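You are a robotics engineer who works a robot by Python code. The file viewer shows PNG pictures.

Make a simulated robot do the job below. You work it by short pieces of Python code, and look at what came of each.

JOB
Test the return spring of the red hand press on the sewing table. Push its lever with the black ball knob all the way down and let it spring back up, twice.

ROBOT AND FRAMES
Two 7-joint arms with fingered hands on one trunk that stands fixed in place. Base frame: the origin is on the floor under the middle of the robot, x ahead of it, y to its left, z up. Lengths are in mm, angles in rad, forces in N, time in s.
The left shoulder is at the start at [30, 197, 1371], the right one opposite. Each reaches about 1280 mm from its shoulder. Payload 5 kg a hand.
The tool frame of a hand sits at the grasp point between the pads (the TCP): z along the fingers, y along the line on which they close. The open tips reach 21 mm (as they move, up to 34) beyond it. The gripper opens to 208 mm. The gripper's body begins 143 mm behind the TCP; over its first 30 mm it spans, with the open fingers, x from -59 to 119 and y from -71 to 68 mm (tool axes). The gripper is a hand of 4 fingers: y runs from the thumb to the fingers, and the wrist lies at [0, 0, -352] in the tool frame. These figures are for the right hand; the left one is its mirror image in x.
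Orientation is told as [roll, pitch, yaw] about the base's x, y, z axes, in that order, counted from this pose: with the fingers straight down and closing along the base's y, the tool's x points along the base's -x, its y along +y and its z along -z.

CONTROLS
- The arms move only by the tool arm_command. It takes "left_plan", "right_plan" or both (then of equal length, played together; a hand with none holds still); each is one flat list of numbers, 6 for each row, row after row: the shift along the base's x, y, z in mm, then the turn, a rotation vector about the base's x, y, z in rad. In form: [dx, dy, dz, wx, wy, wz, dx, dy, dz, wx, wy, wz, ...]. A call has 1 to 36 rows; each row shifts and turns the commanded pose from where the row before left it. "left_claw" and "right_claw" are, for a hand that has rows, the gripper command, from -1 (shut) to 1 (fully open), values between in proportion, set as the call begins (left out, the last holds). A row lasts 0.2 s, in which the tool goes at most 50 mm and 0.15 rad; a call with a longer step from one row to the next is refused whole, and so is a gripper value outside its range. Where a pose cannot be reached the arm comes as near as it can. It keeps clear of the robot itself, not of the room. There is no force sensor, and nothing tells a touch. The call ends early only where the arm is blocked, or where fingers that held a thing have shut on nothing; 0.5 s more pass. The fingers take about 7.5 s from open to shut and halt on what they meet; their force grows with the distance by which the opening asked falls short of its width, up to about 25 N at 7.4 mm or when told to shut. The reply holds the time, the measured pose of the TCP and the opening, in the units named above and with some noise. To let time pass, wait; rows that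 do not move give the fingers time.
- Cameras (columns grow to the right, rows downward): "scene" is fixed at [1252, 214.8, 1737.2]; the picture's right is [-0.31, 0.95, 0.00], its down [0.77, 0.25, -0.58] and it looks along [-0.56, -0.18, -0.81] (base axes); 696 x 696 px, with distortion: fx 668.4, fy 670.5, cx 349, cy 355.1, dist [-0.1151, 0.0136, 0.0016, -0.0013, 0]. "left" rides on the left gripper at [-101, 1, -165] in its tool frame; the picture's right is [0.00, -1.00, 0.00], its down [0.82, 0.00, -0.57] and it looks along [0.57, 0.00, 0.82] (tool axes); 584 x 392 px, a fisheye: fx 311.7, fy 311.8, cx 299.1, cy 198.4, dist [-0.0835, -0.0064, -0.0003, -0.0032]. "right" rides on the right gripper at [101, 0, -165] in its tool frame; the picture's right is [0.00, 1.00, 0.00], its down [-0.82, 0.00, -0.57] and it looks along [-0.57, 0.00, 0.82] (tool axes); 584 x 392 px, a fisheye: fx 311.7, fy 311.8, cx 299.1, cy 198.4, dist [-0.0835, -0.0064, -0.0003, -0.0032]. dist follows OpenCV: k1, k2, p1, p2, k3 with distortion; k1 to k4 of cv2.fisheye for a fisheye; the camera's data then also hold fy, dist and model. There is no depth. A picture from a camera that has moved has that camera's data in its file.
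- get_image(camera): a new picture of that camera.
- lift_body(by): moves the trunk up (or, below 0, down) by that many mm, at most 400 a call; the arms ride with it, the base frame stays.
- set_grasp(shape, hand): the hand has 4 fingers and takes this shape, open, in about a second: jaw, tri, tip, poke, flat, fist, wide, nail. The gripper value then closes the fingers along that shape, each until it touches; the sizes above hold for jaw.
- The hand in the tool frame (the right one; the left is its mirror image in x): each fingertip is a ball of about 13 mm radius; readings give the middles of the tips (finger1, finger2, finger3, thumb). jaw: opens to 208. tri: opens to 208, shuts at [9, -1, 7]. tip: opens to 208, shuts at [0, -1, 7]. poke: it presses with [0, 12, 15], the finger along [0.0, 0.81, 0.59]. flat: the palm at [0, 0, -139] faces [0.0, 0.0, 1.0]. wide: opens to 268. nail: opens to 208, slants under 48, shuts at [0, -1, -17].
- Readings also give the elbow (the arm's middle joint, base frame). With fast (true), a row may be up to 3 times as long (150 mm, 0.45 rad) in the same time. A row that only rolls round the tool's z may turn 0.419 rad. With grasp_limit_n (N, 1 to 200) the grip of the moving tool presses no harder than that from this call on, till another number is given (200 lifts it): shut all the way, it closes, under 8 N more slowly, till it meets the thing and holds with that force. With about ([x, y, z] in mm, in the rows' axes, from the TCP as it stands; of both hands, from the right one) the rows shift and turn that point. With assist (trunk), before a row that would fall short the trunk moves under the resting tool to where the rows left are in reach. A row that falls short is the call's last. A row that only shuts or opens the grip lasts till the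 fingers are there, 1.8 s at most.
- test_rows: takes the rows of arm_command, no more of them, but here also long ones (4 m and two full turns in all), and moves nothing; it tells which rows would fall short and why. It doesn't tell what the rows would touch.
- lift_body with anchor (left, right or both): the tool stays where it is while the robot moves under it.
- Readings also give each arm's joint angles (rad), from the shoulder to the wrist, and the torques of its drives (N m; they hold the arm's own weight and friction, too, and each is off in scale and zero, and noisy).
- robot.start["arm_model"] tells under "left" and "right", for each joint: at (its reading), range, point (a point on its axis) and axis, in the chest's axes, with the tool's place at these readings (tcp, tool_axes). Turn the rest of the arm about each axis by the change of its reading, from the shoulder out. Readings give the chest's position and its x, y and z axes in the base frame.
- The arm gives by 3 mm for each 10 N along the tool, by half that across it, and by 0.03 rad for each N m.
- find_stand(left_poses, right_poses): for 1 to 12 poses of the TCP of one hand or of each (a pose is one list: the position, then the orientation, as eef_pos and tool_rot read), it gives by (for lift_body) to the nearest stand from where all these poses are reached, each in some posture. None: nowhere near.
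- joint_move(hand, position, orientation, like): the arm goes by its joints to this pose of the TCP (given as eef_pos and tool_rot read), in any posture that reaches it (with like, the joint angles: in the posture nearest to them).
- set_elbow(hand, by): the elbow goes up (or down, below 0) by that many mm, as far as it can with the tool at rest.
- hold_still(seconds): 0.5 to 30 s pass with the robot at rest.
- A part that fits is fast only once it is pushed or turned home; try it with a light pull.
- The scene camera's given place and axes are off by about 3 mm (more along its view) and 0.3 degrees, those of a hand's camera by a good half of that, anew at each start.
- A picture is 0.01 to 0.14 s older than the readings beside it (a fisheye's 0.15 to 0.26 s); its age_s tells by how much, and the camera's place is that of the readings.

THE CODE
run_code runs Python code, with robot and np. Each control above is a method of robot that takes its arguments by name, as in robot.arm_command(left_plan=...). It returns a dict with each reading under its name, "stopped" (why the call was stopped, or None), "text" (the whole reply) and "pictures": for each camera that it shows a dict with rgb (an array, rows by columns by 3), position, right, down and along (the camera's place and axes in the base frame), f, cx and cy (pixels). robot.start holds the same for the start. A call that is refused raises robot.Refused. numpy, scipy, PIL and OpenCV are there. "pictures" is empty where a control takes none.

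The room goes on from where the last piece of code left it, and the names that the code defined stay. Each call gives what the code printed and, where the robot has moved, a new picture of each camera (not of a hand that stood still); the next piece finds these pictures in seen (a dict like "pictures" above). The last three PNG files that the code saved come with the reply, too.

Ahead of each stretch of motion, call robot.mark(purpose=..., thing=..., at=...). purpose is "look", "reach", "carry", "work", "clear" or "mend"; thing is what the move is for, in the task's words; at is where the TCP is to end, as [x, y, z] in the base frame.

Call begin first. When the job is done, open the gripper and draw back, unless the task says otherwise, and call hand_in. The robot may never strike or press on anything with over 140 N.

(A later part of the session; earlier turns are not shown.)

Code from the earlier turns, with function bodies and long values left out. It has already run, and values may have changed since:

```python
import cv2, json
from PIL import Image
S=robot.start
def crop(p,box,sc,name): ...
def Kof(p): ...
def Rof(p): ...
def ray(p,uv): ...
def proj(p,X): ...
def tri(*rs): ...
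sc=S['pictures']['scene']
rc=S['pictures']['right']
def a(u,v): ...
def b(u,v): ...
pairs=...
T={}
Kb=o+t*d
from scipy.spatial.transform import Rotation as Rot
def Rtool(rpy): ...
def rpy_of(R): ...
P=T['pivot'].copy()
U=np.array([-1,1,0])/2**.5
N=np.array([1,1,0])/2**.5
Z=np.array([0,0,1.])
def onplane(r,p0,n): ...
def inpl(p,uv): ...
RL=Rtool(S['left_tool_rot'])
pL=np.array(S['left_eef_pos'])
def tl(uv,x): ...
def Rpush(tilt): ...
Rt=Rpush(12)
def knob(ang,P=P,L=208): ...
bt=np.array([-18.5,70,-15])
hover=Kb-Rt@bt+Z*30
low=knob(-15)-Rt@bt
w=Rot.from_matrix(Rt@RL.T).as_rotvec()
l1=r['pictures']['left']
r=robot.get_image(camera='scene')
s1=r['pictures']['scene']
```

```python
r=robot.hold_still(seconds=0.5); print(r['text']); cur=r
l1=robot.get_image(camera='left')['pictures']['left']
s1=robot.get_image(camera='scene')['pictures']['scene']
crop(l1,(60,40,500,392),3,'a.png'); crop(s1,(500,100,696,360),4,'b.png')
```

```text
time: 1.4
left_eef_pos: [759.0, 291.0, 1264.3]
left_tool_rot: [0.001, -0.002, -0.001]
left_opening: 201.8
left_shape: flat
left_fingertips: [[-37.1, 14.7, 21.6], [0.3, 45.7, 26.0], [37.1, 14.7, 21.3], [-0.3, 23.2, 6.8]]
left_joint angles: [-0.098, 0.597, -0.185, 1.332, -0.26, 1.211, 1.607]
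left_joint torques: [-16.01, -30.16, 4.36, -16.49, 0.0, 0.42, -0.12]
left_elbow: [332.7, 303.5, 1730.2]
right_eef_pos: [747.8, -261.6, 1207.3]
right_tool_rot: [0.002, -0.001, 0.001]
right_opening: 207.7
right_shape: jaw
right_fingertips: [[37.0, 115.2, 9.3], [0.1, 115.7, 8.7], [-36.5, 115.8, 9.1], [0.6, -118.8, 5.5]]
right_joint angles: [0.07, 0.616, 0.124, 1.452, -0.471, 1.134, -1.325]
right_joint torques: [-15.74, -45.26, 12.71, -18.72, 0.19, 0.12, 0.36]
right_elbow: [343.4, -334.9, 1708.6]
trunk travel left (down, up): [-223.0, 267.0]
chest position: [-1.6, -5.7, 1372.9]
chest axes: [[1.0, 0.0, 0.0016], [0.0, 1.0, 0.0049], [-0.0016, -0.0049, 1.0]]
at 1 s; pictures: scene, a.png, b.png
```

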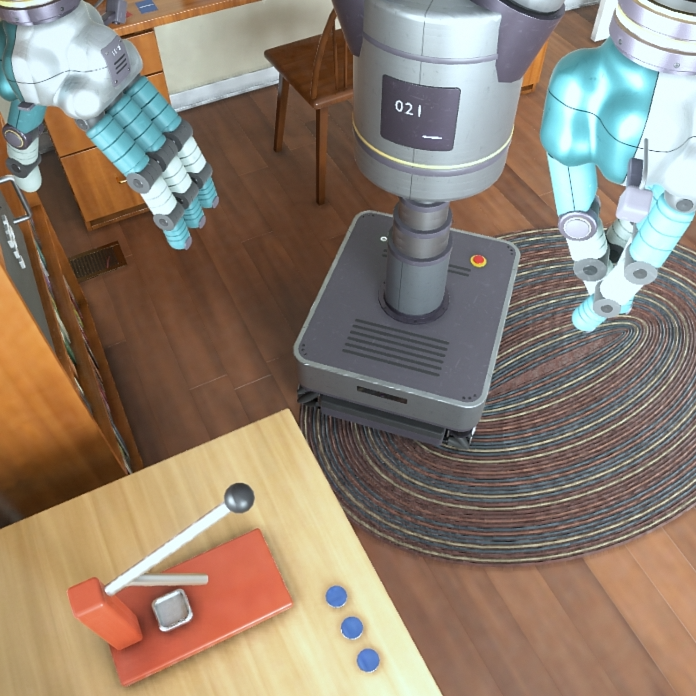

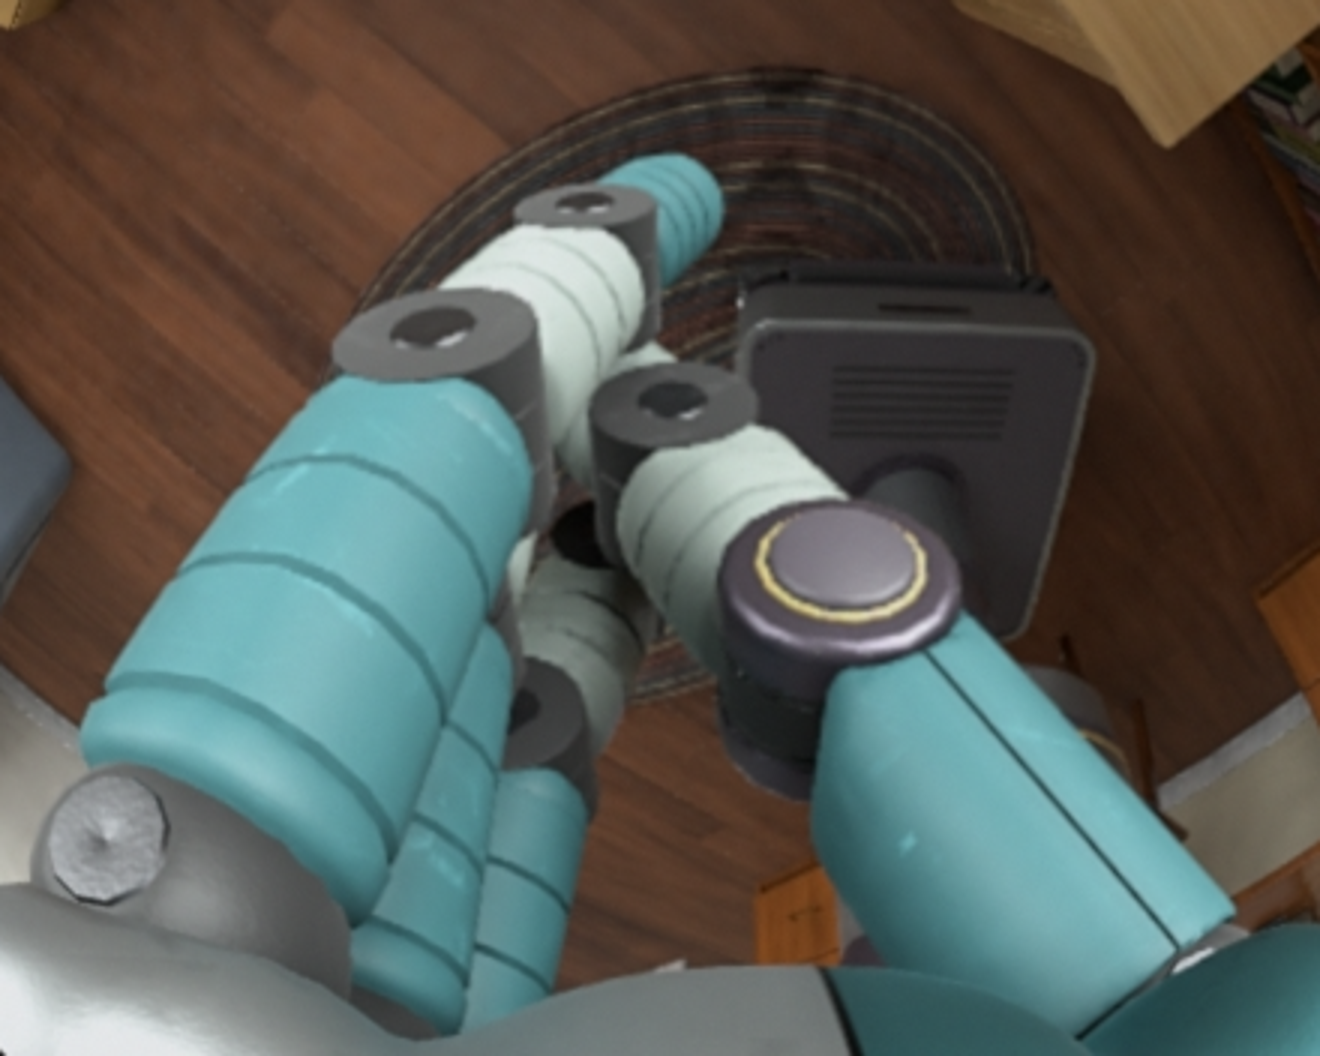

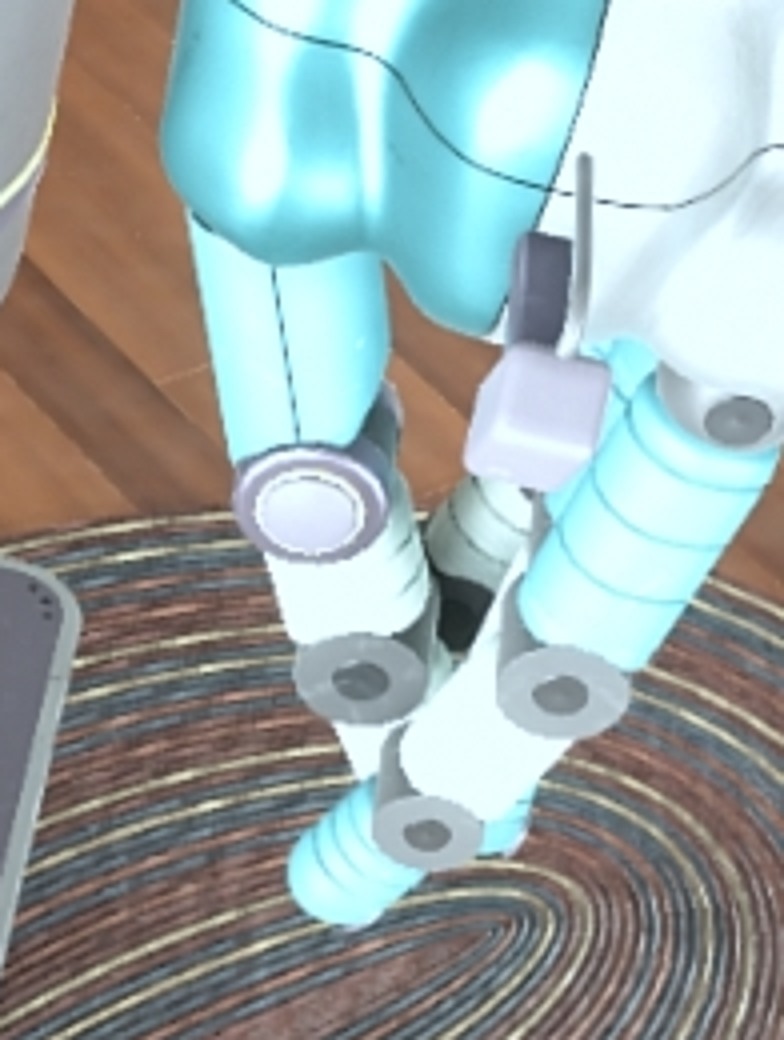

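```python
RL=Rtool(cur['left_tool_rot']);pL=np.array(cur['left_eef_pos'])
def tl2(uv,x):
    X=onplane(ray(l1,(60+uv[0]/3,40+uv[1]/3)),pL+RL[:,0]*x,RL[:,0]);return RL.T@(X-pL)
print('f1',tl2((105,838),-53),tl2((432,326),-52),tl2((585,203),-51),tl2((672,205),-37))
for nm,u,v in [('pip',(432,326),(560,694)),('dip',(585,203),(427,832)),('mcp',(105,838),(738,420))]:
    X,e=tri(ray(l1,(60+u[0]/3,40+u[1]/3)),ray(s1,(500+v[0]/4-.4,100+v[1]/4-.4)));print(nm,RL.T@(X-pL),e)
Rt=Rpush(12)@Rot.from_rotvec([0,0,-np.radians(18)]).as_matrix()
print('down in tool',Rt.T@-Z)
bt=np.array([-27.,62,-32])
touch=Kb-Rt@bt; hover=touch+Z*25
def rows_from(ps,Rs):
    out=[]
    for i in range(1,len(ps)):
        out+=list(ps[i]-ps[i-1])+list(Rot.from_matrix(Rs[i]@Rs[i-1].T).as_rotvec())
    return [float(x) for x in out]
def ease(n):
    t=np.linspace(0,1,n+1);return 3*t**2-2*t**3
w=Rot.from_matrix(Rt@RL.T).as_rotvec();print(hover,np.linalg.norm(w))
s=ease(20)
ctrl=(pL+hover)/2+np.array([30,0,50])
ps=[(1-u)**2*pL+2*u*(1-u)*ctrl+u*u*hover for u in s];Rs=[Rot.from_rotvec(w*u).as_matrix()@RL for u in s]
f1=np.array([[-37,45,-141],[-37,38,-62],[-37,26,-11],[-37,15,22]]);f3=f1*[-1,1,1];f2=np.array([[0,45,-141],[0,52,-62],[0,50,-10],[0,46,26]])
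pts=np.vstack([np.linspace(f[i],f[i+1],10) for f in (f1,f2,f3) for i in range(3)])
print([round(np.linalg.norm(p+pts@R.T-Kb,axis=1).min()-31.3) for p,R in zip(ps,Rs)])
plan=rows_from(ps,Rs)
r=robot.test_rows(left_plan=plan+list(knob(-15)-Rt@bt-hover)+[0,0,0]);print(r['text'])
```

```text
f1 [ -53.      42.59  -142.059] [-52.     36.262 -63.844] [-51.     23.19  -12.981] [-37.     10.142  27.701]
pip [-49.266  39.392 -58.864] [np.float64(1.3255338311732865), np.float64(1.325533831173377)]
dip [-49.683  25.424  -8.531] [np.float64(1.5709512206722178), np.float64(1.570951220672188)]
mcp [ -46.134   49.11  -137.987] [np.float64(0.5534973257694284), np.float64(0.5534973257696022)]
down in tool [-0.302  0.93   0.208]
[1020.749  -40.975 1105.673] 1.693920423495404
[398, 395, 386, 372, 354, 333, 308, 281, 252, 222, 192, 155, 120, 87, 60, 40, 30, 25, 21, 19, 18]
every row is in reach
left fingertips at the last pose, as now bent (base frame): [[1046.0, -19.0, 905.0], [1015.0, -51.0, 886.0], [1000.0, -72.0, 927.0], [1010.0, -36.0, 912.0]]
at 1 s; pictures: scene
```

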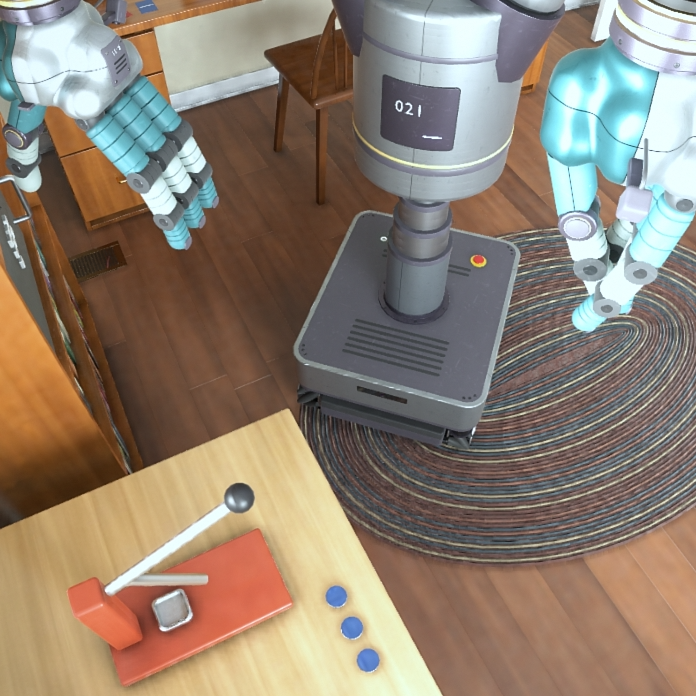

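```python
robot.mark(purpose='reach',thing='black ball knob of the press lever',at=[float(v) for v in hover])
cur=robot.arm_command(left_plan=plan);print(cur['text']);H0=cur
cmd=hover.copy()
l2=robot.get_image(camera='left')['pictures']['left'];s2=robot.get_image(camera='scene')['pictures']['scene'];r2=robot.get_image(camera='right')['pictures']['right']
print(proj(l2,Kb),proj(l2,P),proj(l2,T['ramtip']))
crop(l2,(0,0,400,392),3,'a.png');crop(r2,(280,100,584,392),4,'b.png')
```

```text
time: 6.7
left_eef_pos: [1022.1, -38.8, 1103.4]
left_tool_rot: [-1.351, 0.306, 0.85]
left_opening: 201.8
left_shape: flat
left_fingertips: [[-37.1, 14.7, 21.6], [0.0, 49.5, 27.7], [37.1, 14.7, 21.3], [-0.7, 27.6, 3.2]]
left_joint angles: [0.644, 1.459, 0.991, 1.33, 0.885, 0.136, 0.956]
left_joint torques: [-18.85, -33.63, 29.67, -0.09, 0.76, 4.74, -0.09]
left_elbow: [434.3, 450.4, 1308.4]
right_eef_pos: [747.9, -261.6, 1207.2]
right_tool_rot: [0.002, -0.001, 0.001]
right_opening: 207.7
right_shape: jaw
right_fingertips: [[37.0, 115.2, 9.3], [0.1, 115.7, 8.7], [-36.5, 115.8, 9.1], [0.6, -118.8, 5.5]]
right_joint angles: [0.068, 0.614, 0.124, 1.454, -0.471, 1.134, -1.325]
right_joint torques: [-15.89, -44.95, 12.48, -19.08, 0.27, 0.23, 0.28]
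right_elbow: [340.2, -341.6, 1706.5]
left joints allow a turn about the tool's z of: [5.76, -2.443]
trunk travel left (down, up): [-223.0, 267.0]
chest position: [-2.0, -6.5, 1373.5]
chest axes: [[1.0, 0.0, 0.0012], [0.0, 1.0, 0.0049], [-0.0012, -0.0049, 1.0]]
[[144.795 159.43 ]] [[184.239  67.541]] [[65.346 73.389]]
at 7 s; pictures: scene, left, a.png, b.png
```

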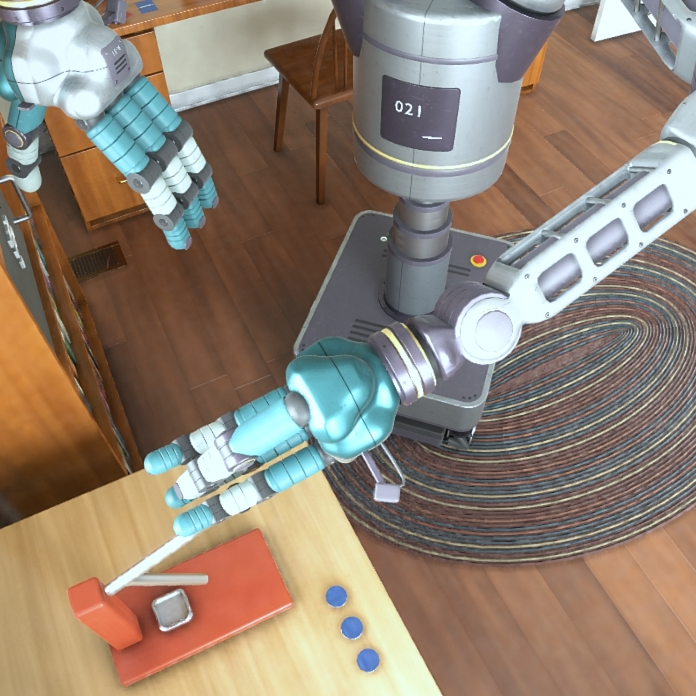

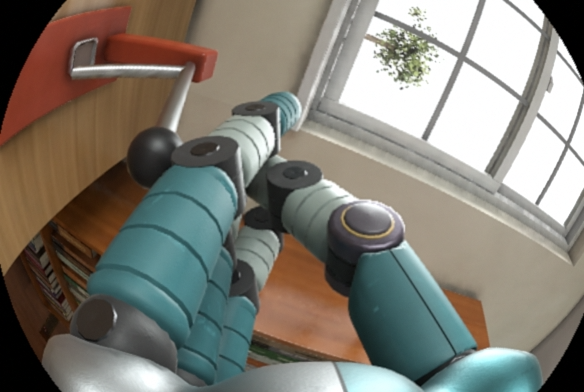

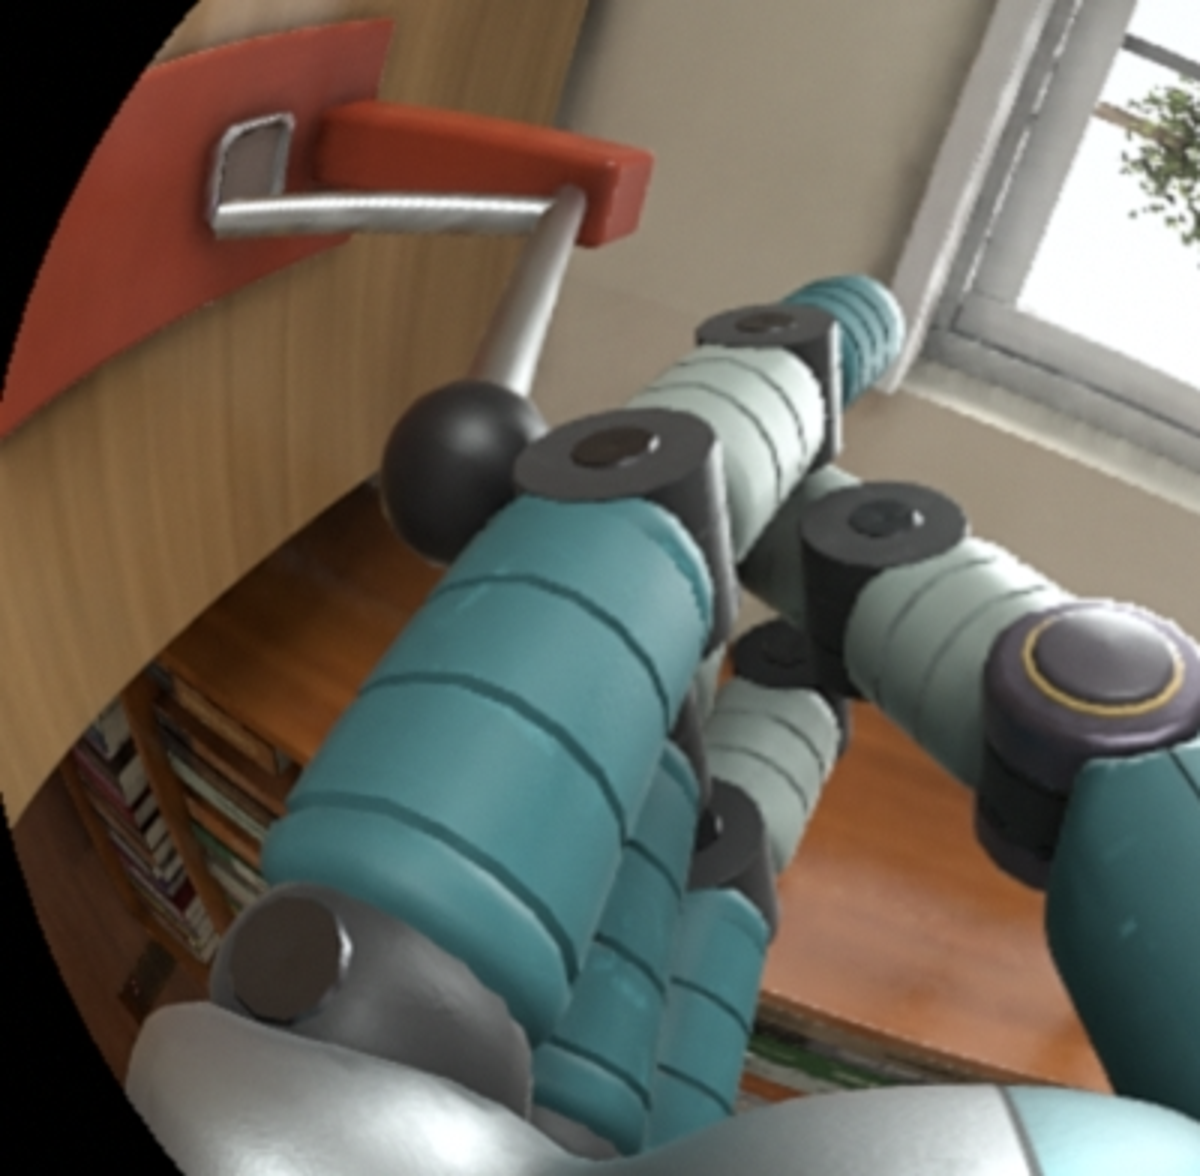

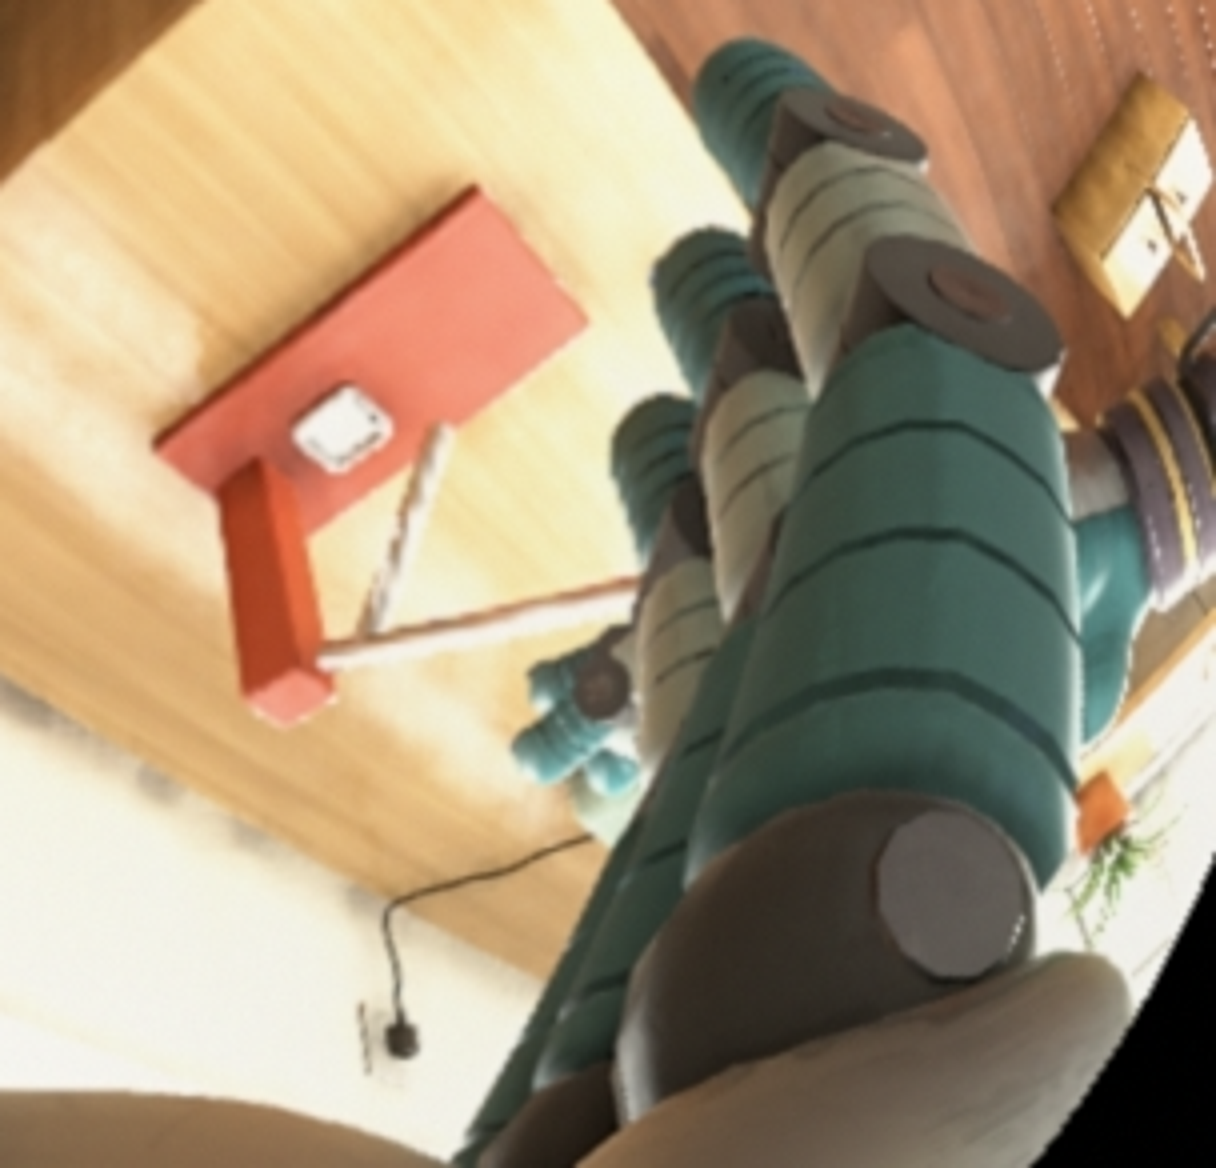

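```python
def c3(u,v): return ((u+.5)/3-.5,(v+.5)/3-.5)
edge=[(382,480),(392,432),(420,397),(470,379),(520,394),(545,422),(392,522),(415,550),(440,564)]
D=np.array([ray(l2,c3(*e))[1] for e in edge]); n=np.linalg.lstsq(D,np.ones(len(D)),rcond=None)[0]
al=np.arccos(1/np.linalg.norm(n)); n/=np.linalg.norm(n); print('ang',al,'dist',17.3/np.sin(al),l2['position']+n*17.3/np.sin(al))
Kb2,e=tri((l2['position'],n),ray(sc,a(797,191)));print(Kb2,e,np.linalg.norm(Kb2-l2['position'])*np.sin(al))
for k,uv in [('pivot',(570,200)),('ramtip',(215,219)),('p2',(612,160)),('p3',(654,155)),('p1',(595,247))]:
    print(k,T[k],tri(ray(l2,c3(*uv)),ray(sc,a(*pairs[k][0]))),tri(ray(l2,c3(*uv)),ray(sc,a(*pairs[k][0])),ray(rc,b(*pairs[k][1]))))
RL=Rtool(cur['left_tool_rot']);pL=np.array(cur['left_eef_pos'])
print('ball in tool',RL.T@(Kb2-pL),'seat - ball',(pL+RL@bt-Kb2)@np.array([U,N,Z]).T, Rot.from_matrix(RL@Rt.T).as_rotvec())
tips=pL+np.array(cur['left_fingertips'])@RL.T
print(proj(s2,tips),proj(r2,tips),proj(l2,tips))
im=cv2.resize(s2['rgb'][400:600,100:350],None,fx=5,fy=5,interpolation=cv2.INTER_CUBIC)
for u,v in proj(s2,tips): cv2.circle(im,(int((u+.5-100)*5),int((v+.5-400)*5)),62,(255,0,0),1)
Image.fromarray(im).save('a.png')
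```

```text
ang 0.0996462034003269 dist 173.90188768193778 [ 996.91    -5.123 1027.147]
[ 996.23    -1.956 1028.942] [np.float64(0.20701412512597886), np.float64(0.20701412512585346)] 16.932173313676206
pivot [1125.683 -136.59   931.026] (array([1126.486, -131.758,  939.62 ]), [np.float64(0.043051981757426486), np.float64(0.043051981757300226)]) (array([1126.614, -136.212,  934.231]), [np.float64(3.5475667367058046), np.float64(2.233377539991287), np.float64(2.880223466761714)])
ramtip [1048.771  -58.305  826.549] (array([1050.513,  -53.146,  843.036]), [np.float64(1.4778948984186902), np.float64(1.4778948984185762)]) (array([1049.675,  -59.388,  830.991]), [np.float64(4.498810431975856), np.float64(3.811829020325967), np.float64(2.7906450554791333)])
p2 [1143.985 -128.143  941.697] (array([1144.916, -125.066,  949.278]), [np.float64(0.17089552778723696), np.float64(0.17089552778702558)]) (array([1144.607, -127.806,  945.   ]), [np.float64(3.3486946472119636), np.float64(0.9676146721374088), np.float64(3.001831896875825)])
p3 [1168.392 -152.659  942.823] (array([1168.193, -148.63 ,  951.094]), [np.float64(0.9302953051801456), np.float64(0.9302953051801564)]) (array([1168.463, -152.378,  946.573]), [np.float64(3.3328003813078793), np.float64(2.1971064874828308), np.float64(2.8263338762853003)])
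p1 [1117.863 -150.854  946.572] (array([1118.782, -149.174,  951.815]), [np.float64(0.26368422575771516), np.float64(0.26368422575763867)]) (array([1118.177, -150.688,  949.045]), [np.float64(2.3605841684645608), np.float64(0.4987762304071628), np.float64(2.356171263148293)])
ball in tool [-32.544  75.712 -27.916] seat - ball [ 0.93  -1.049 15.279] [ 0.001 -0.001 -0.003]
[[187.702 521.776]
 [177.05  494.614]
 [158.355 459.261]
 [191.476 483.264]] [[434.614 291.691]
 [419.672 272.242]
 [418.242 287.708]
 [434.974 278.921]] [[274.017 112.931]
 [227.521 160.632]
 [277.333 208.518]
 [253.328 177.426]]
at 7 s; pictures: a.png
```

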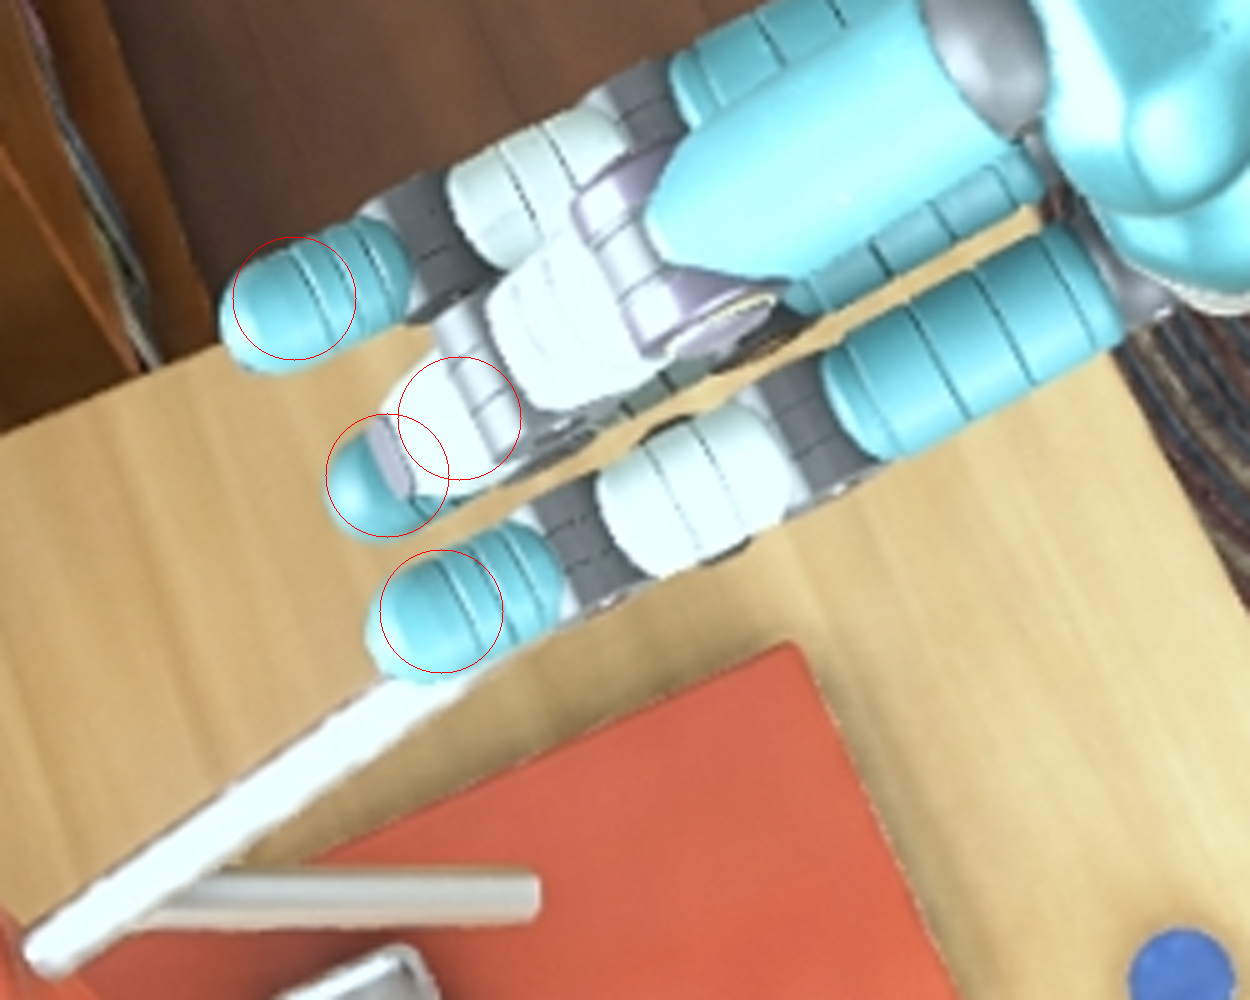

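```python
P2=np.array([1127.,-133.,938.]); v=Kb2-P2; L2=np.hypot(v@U,v[2]); A0=np.arctan2(v[2],v@U); print(L2,np.degrees(A0))
GAP=15.
def tcp_at(s):
    # s: path length of the knob from rest, below 0 = above the knob
    if s<=0: return hover-Z*(GAP+s)
    t=A0-s/L2
    return hover-Z*GAP+L2*(U*(np.cos(t)-np.cos(A0))+Z*(np.sin(t)-np.sin(A0)))
s_now=-GAP
def stroke(s_to,n,purpose='work',thing='press lever'):
    global s_now,cur
    ps=[tcp_at(s_now+(s_to-s_now)*u) for u in ease(n)]
    robot.mark(purpose=purpose,thing=thing,at=[float(x) for x in ps[-1]])
    cur=robot.arm_command(left_plan=rows_from(ps,[Rt]*len(ps))); s_now=s_to
    print('stopped',cur['stopped'],'t',cur['time'],'err',np.array(cur['left_eef_pos'])-ps[-1])
    for k in ['left_eef_pos','left_tool_rot','left_fingertips','left_joint angles','left_joint torques']: print(k,cur[k])
def look():
    g={c:robot.get_image(camera=c)['pictures'][c] for c in ('scene','right','left')}
    crop(g['scene'],(40,450,400,696),4,'a.png');crop(g['right'],(300,130,480,310),6,'b.png');crop(g['left'],(40,0,340,220),4,'c.png')
    return g
stroke(L2*np.radians(24),8)
g1=look()
```

```text
206.2615010718067 26.161836035437155
stopped None t 8.8 err [ 1.089 -0.363  0.389]
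left_eef_pos [1007.0, -26.5, 1007.9]
left_tool_rot [-1.348, 0.315, 0.852]
left_fingertips [[-36.9, 14.2, 22.6], [0.0, 49.5, 27.7], [37.1, 14.7, 21.3], [-0.7, 27.6, 3.2]]
left_joint angles [0.693, 1.588, 0.972, 1.271, 0.843, 0.194, 0.88]
left_joint torques [-13.94, -31.47, 23.95, -1.55, 0.65, 2.45, -0.46]
at 9 s; pictures: scene, left, a.png, b.png, c.png
```

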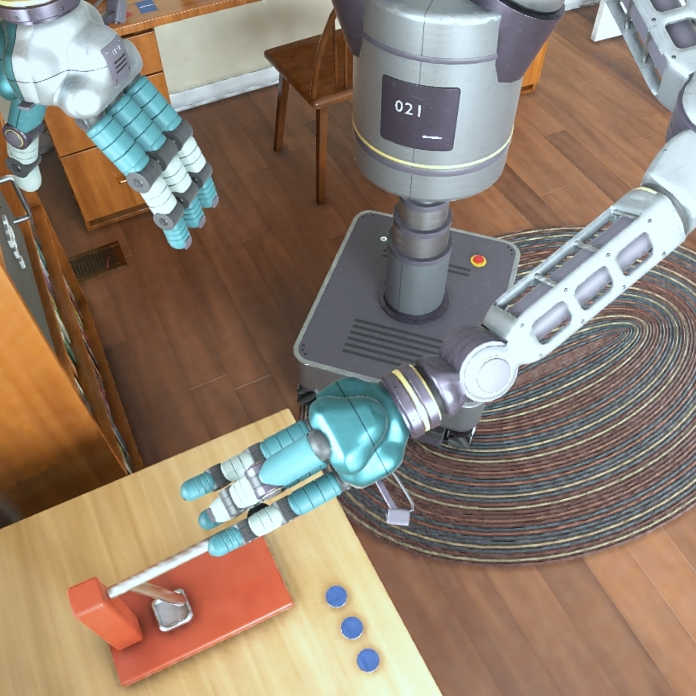

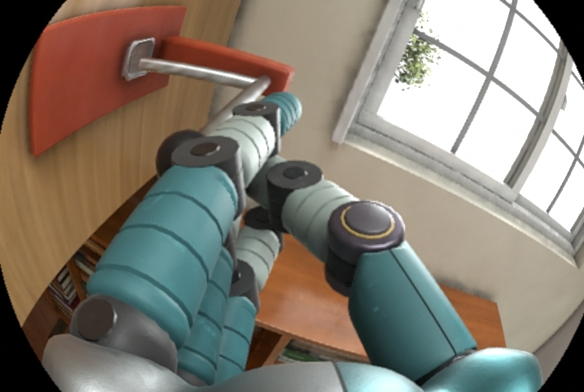

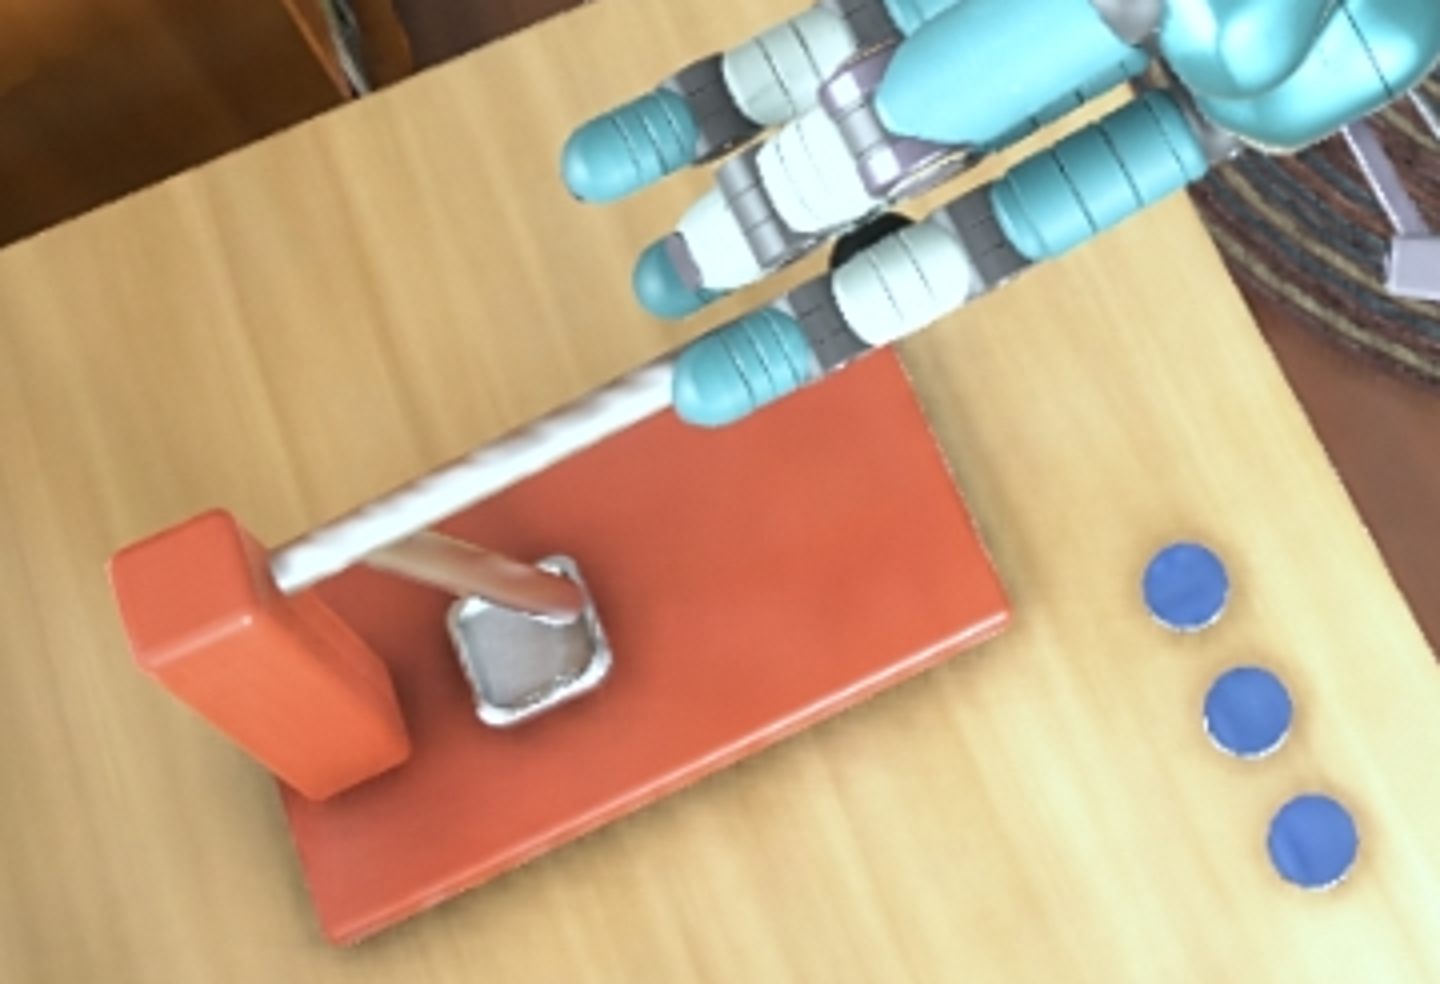

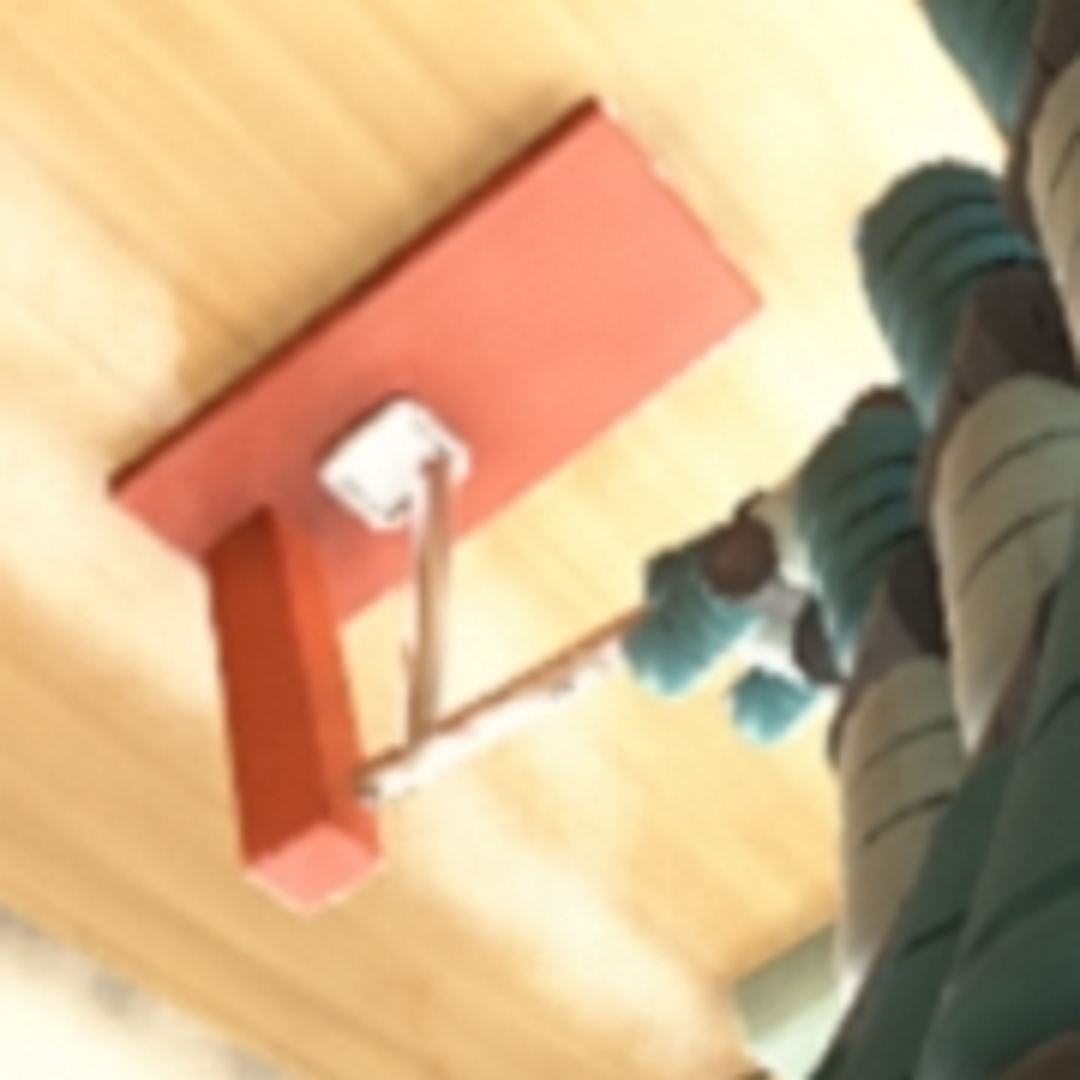

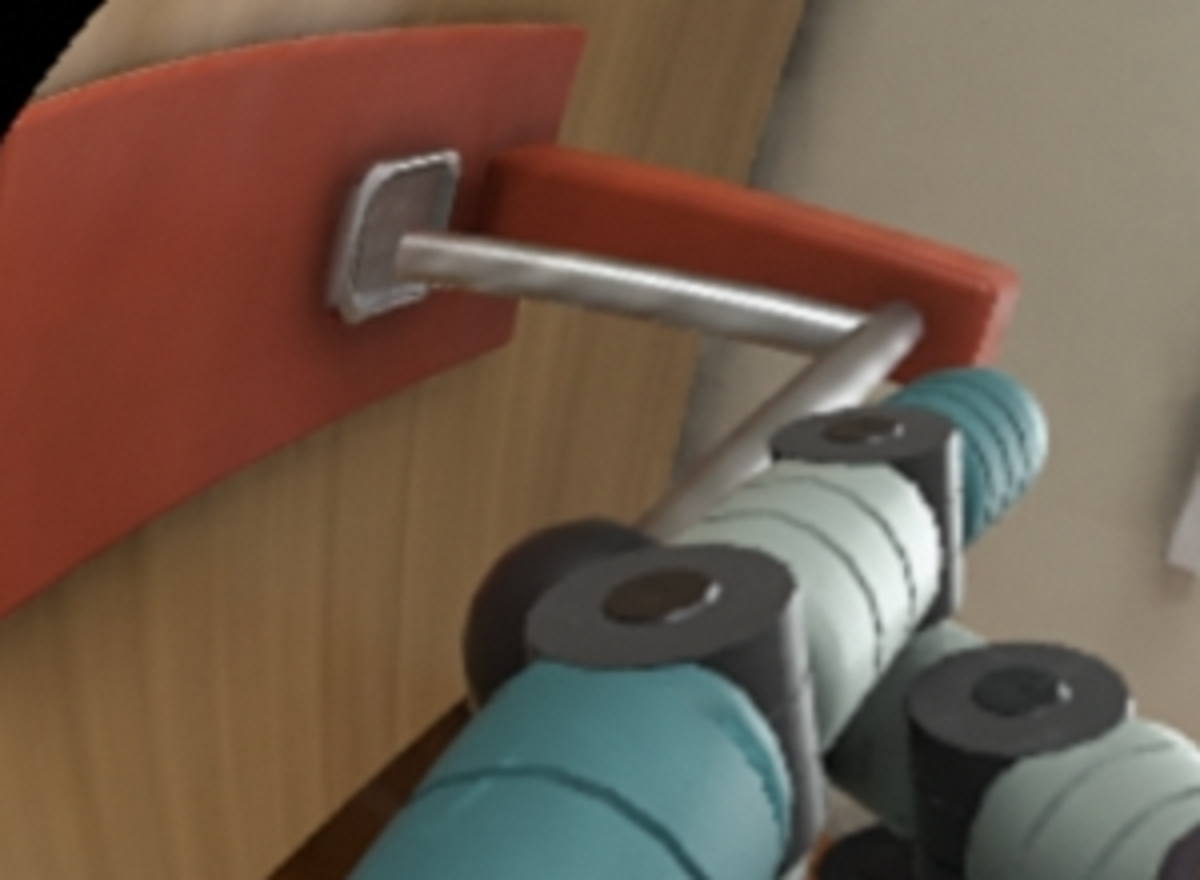

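```python
def ang(p,q): return np.degrees(np.arctan2(*(q-p)[::-1]))
e0,e1=inpl(sc,a(290,571)),inpl(sc,a(660,381));print(e0,e1,ang(e0,e1))
e0,e1=inpl(rc,b(368,783)),inpl(rc,b(620,640));print(e0,e1,ang(e0,e1))
t1=inpl(sc,a(583,608));print('tip',t1,inpl(rc,b(438,455)))
t0=np.array([111.2,-108.1]);pv=np.array([-24,-13.5]);print(np.linalg.norm(t0-pv),np.linalg.norm(t1-pv),ang(pv,t0)-ang(pv,t1),'to die',ang(pv,t1)-ang(pv,np.array([46.7,-161.5])))
M=S['arm_model']['left']
def jac(q,chest):
    R=np.eye(3);t=np.zeros(3);ax=[];pt=[]
    for i in range(7):
        p=R@np.array(M['point'][i])+t;aa=R@np.array(M['axis'][i]);ax.append(aa);pt.append(p)
        Q=Rot.from_rotvec(aa/np.linalg.norm(aa)*(q[i]-M['at'][i])).as_matrix();R=Q@R;t=Q@(t-p)+p
    tcp=R@np.array(M['tcp'])+t+Rt@bt
    return np.array([np.cross(ax[i],tcp-pt[i]) for i in range(7)])/1000
def force(r):
    J=jac(r['left_joint angles'],0);dt=np.array(r['left_joint torques'])-np.array(H0['left_joint torques'])
    W=1/np.array([2,3,2,1,.3,.3,.2]);return np.linalg.lstsq(J*W[:,None],dt*W,rcond=None)[0],J[5]
print(force(cur))
```

```text
[  3.144 -12.554] [128.644   5.12 ] 8.016173961214278
[  3.414 -11.021] [111.019   0.683] 6.207503279524942
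tip [  68.473 -154.234] [  66.384 -147.601]
165.0096966847706 168.39601027567443 21.711342133720038 to die 7.774083812015277
(array([ 0.1  ,  2.429, -7.006]), array([-0.037, -0.2  ,  0.255]))
at 9 s; pictures: none, as the robot has not moved
```

```python
stroke(s_now+35,5);print(force(cur)[0])
g2=look()
```

```text
stopped None t 10.3 err [-0.975 -1.199  5.308]
left_eef_pos [1006.1, -28.5, 977.9]
left_tool_rot [-1.332, 0.312, 0.864]
left_fingertips [[-37.0, 10.2, 22.5], [0.4, 43.5, 25.6], [37.1, 14.7, 21.3], [-0.5, 27.2, 2.1]]
left_joint angles [0.677, 1.621, 0.949, 1.223, 0.838, 0.211, 0.874]
left_joint torques [-10.4, -27.32, 14.76, -3.34, 0.25, -0.7, -0.36]
[  0.318   2.943 -18.929]
at 10 s; pictures: scene, left, a.png, b.png, c.png
```

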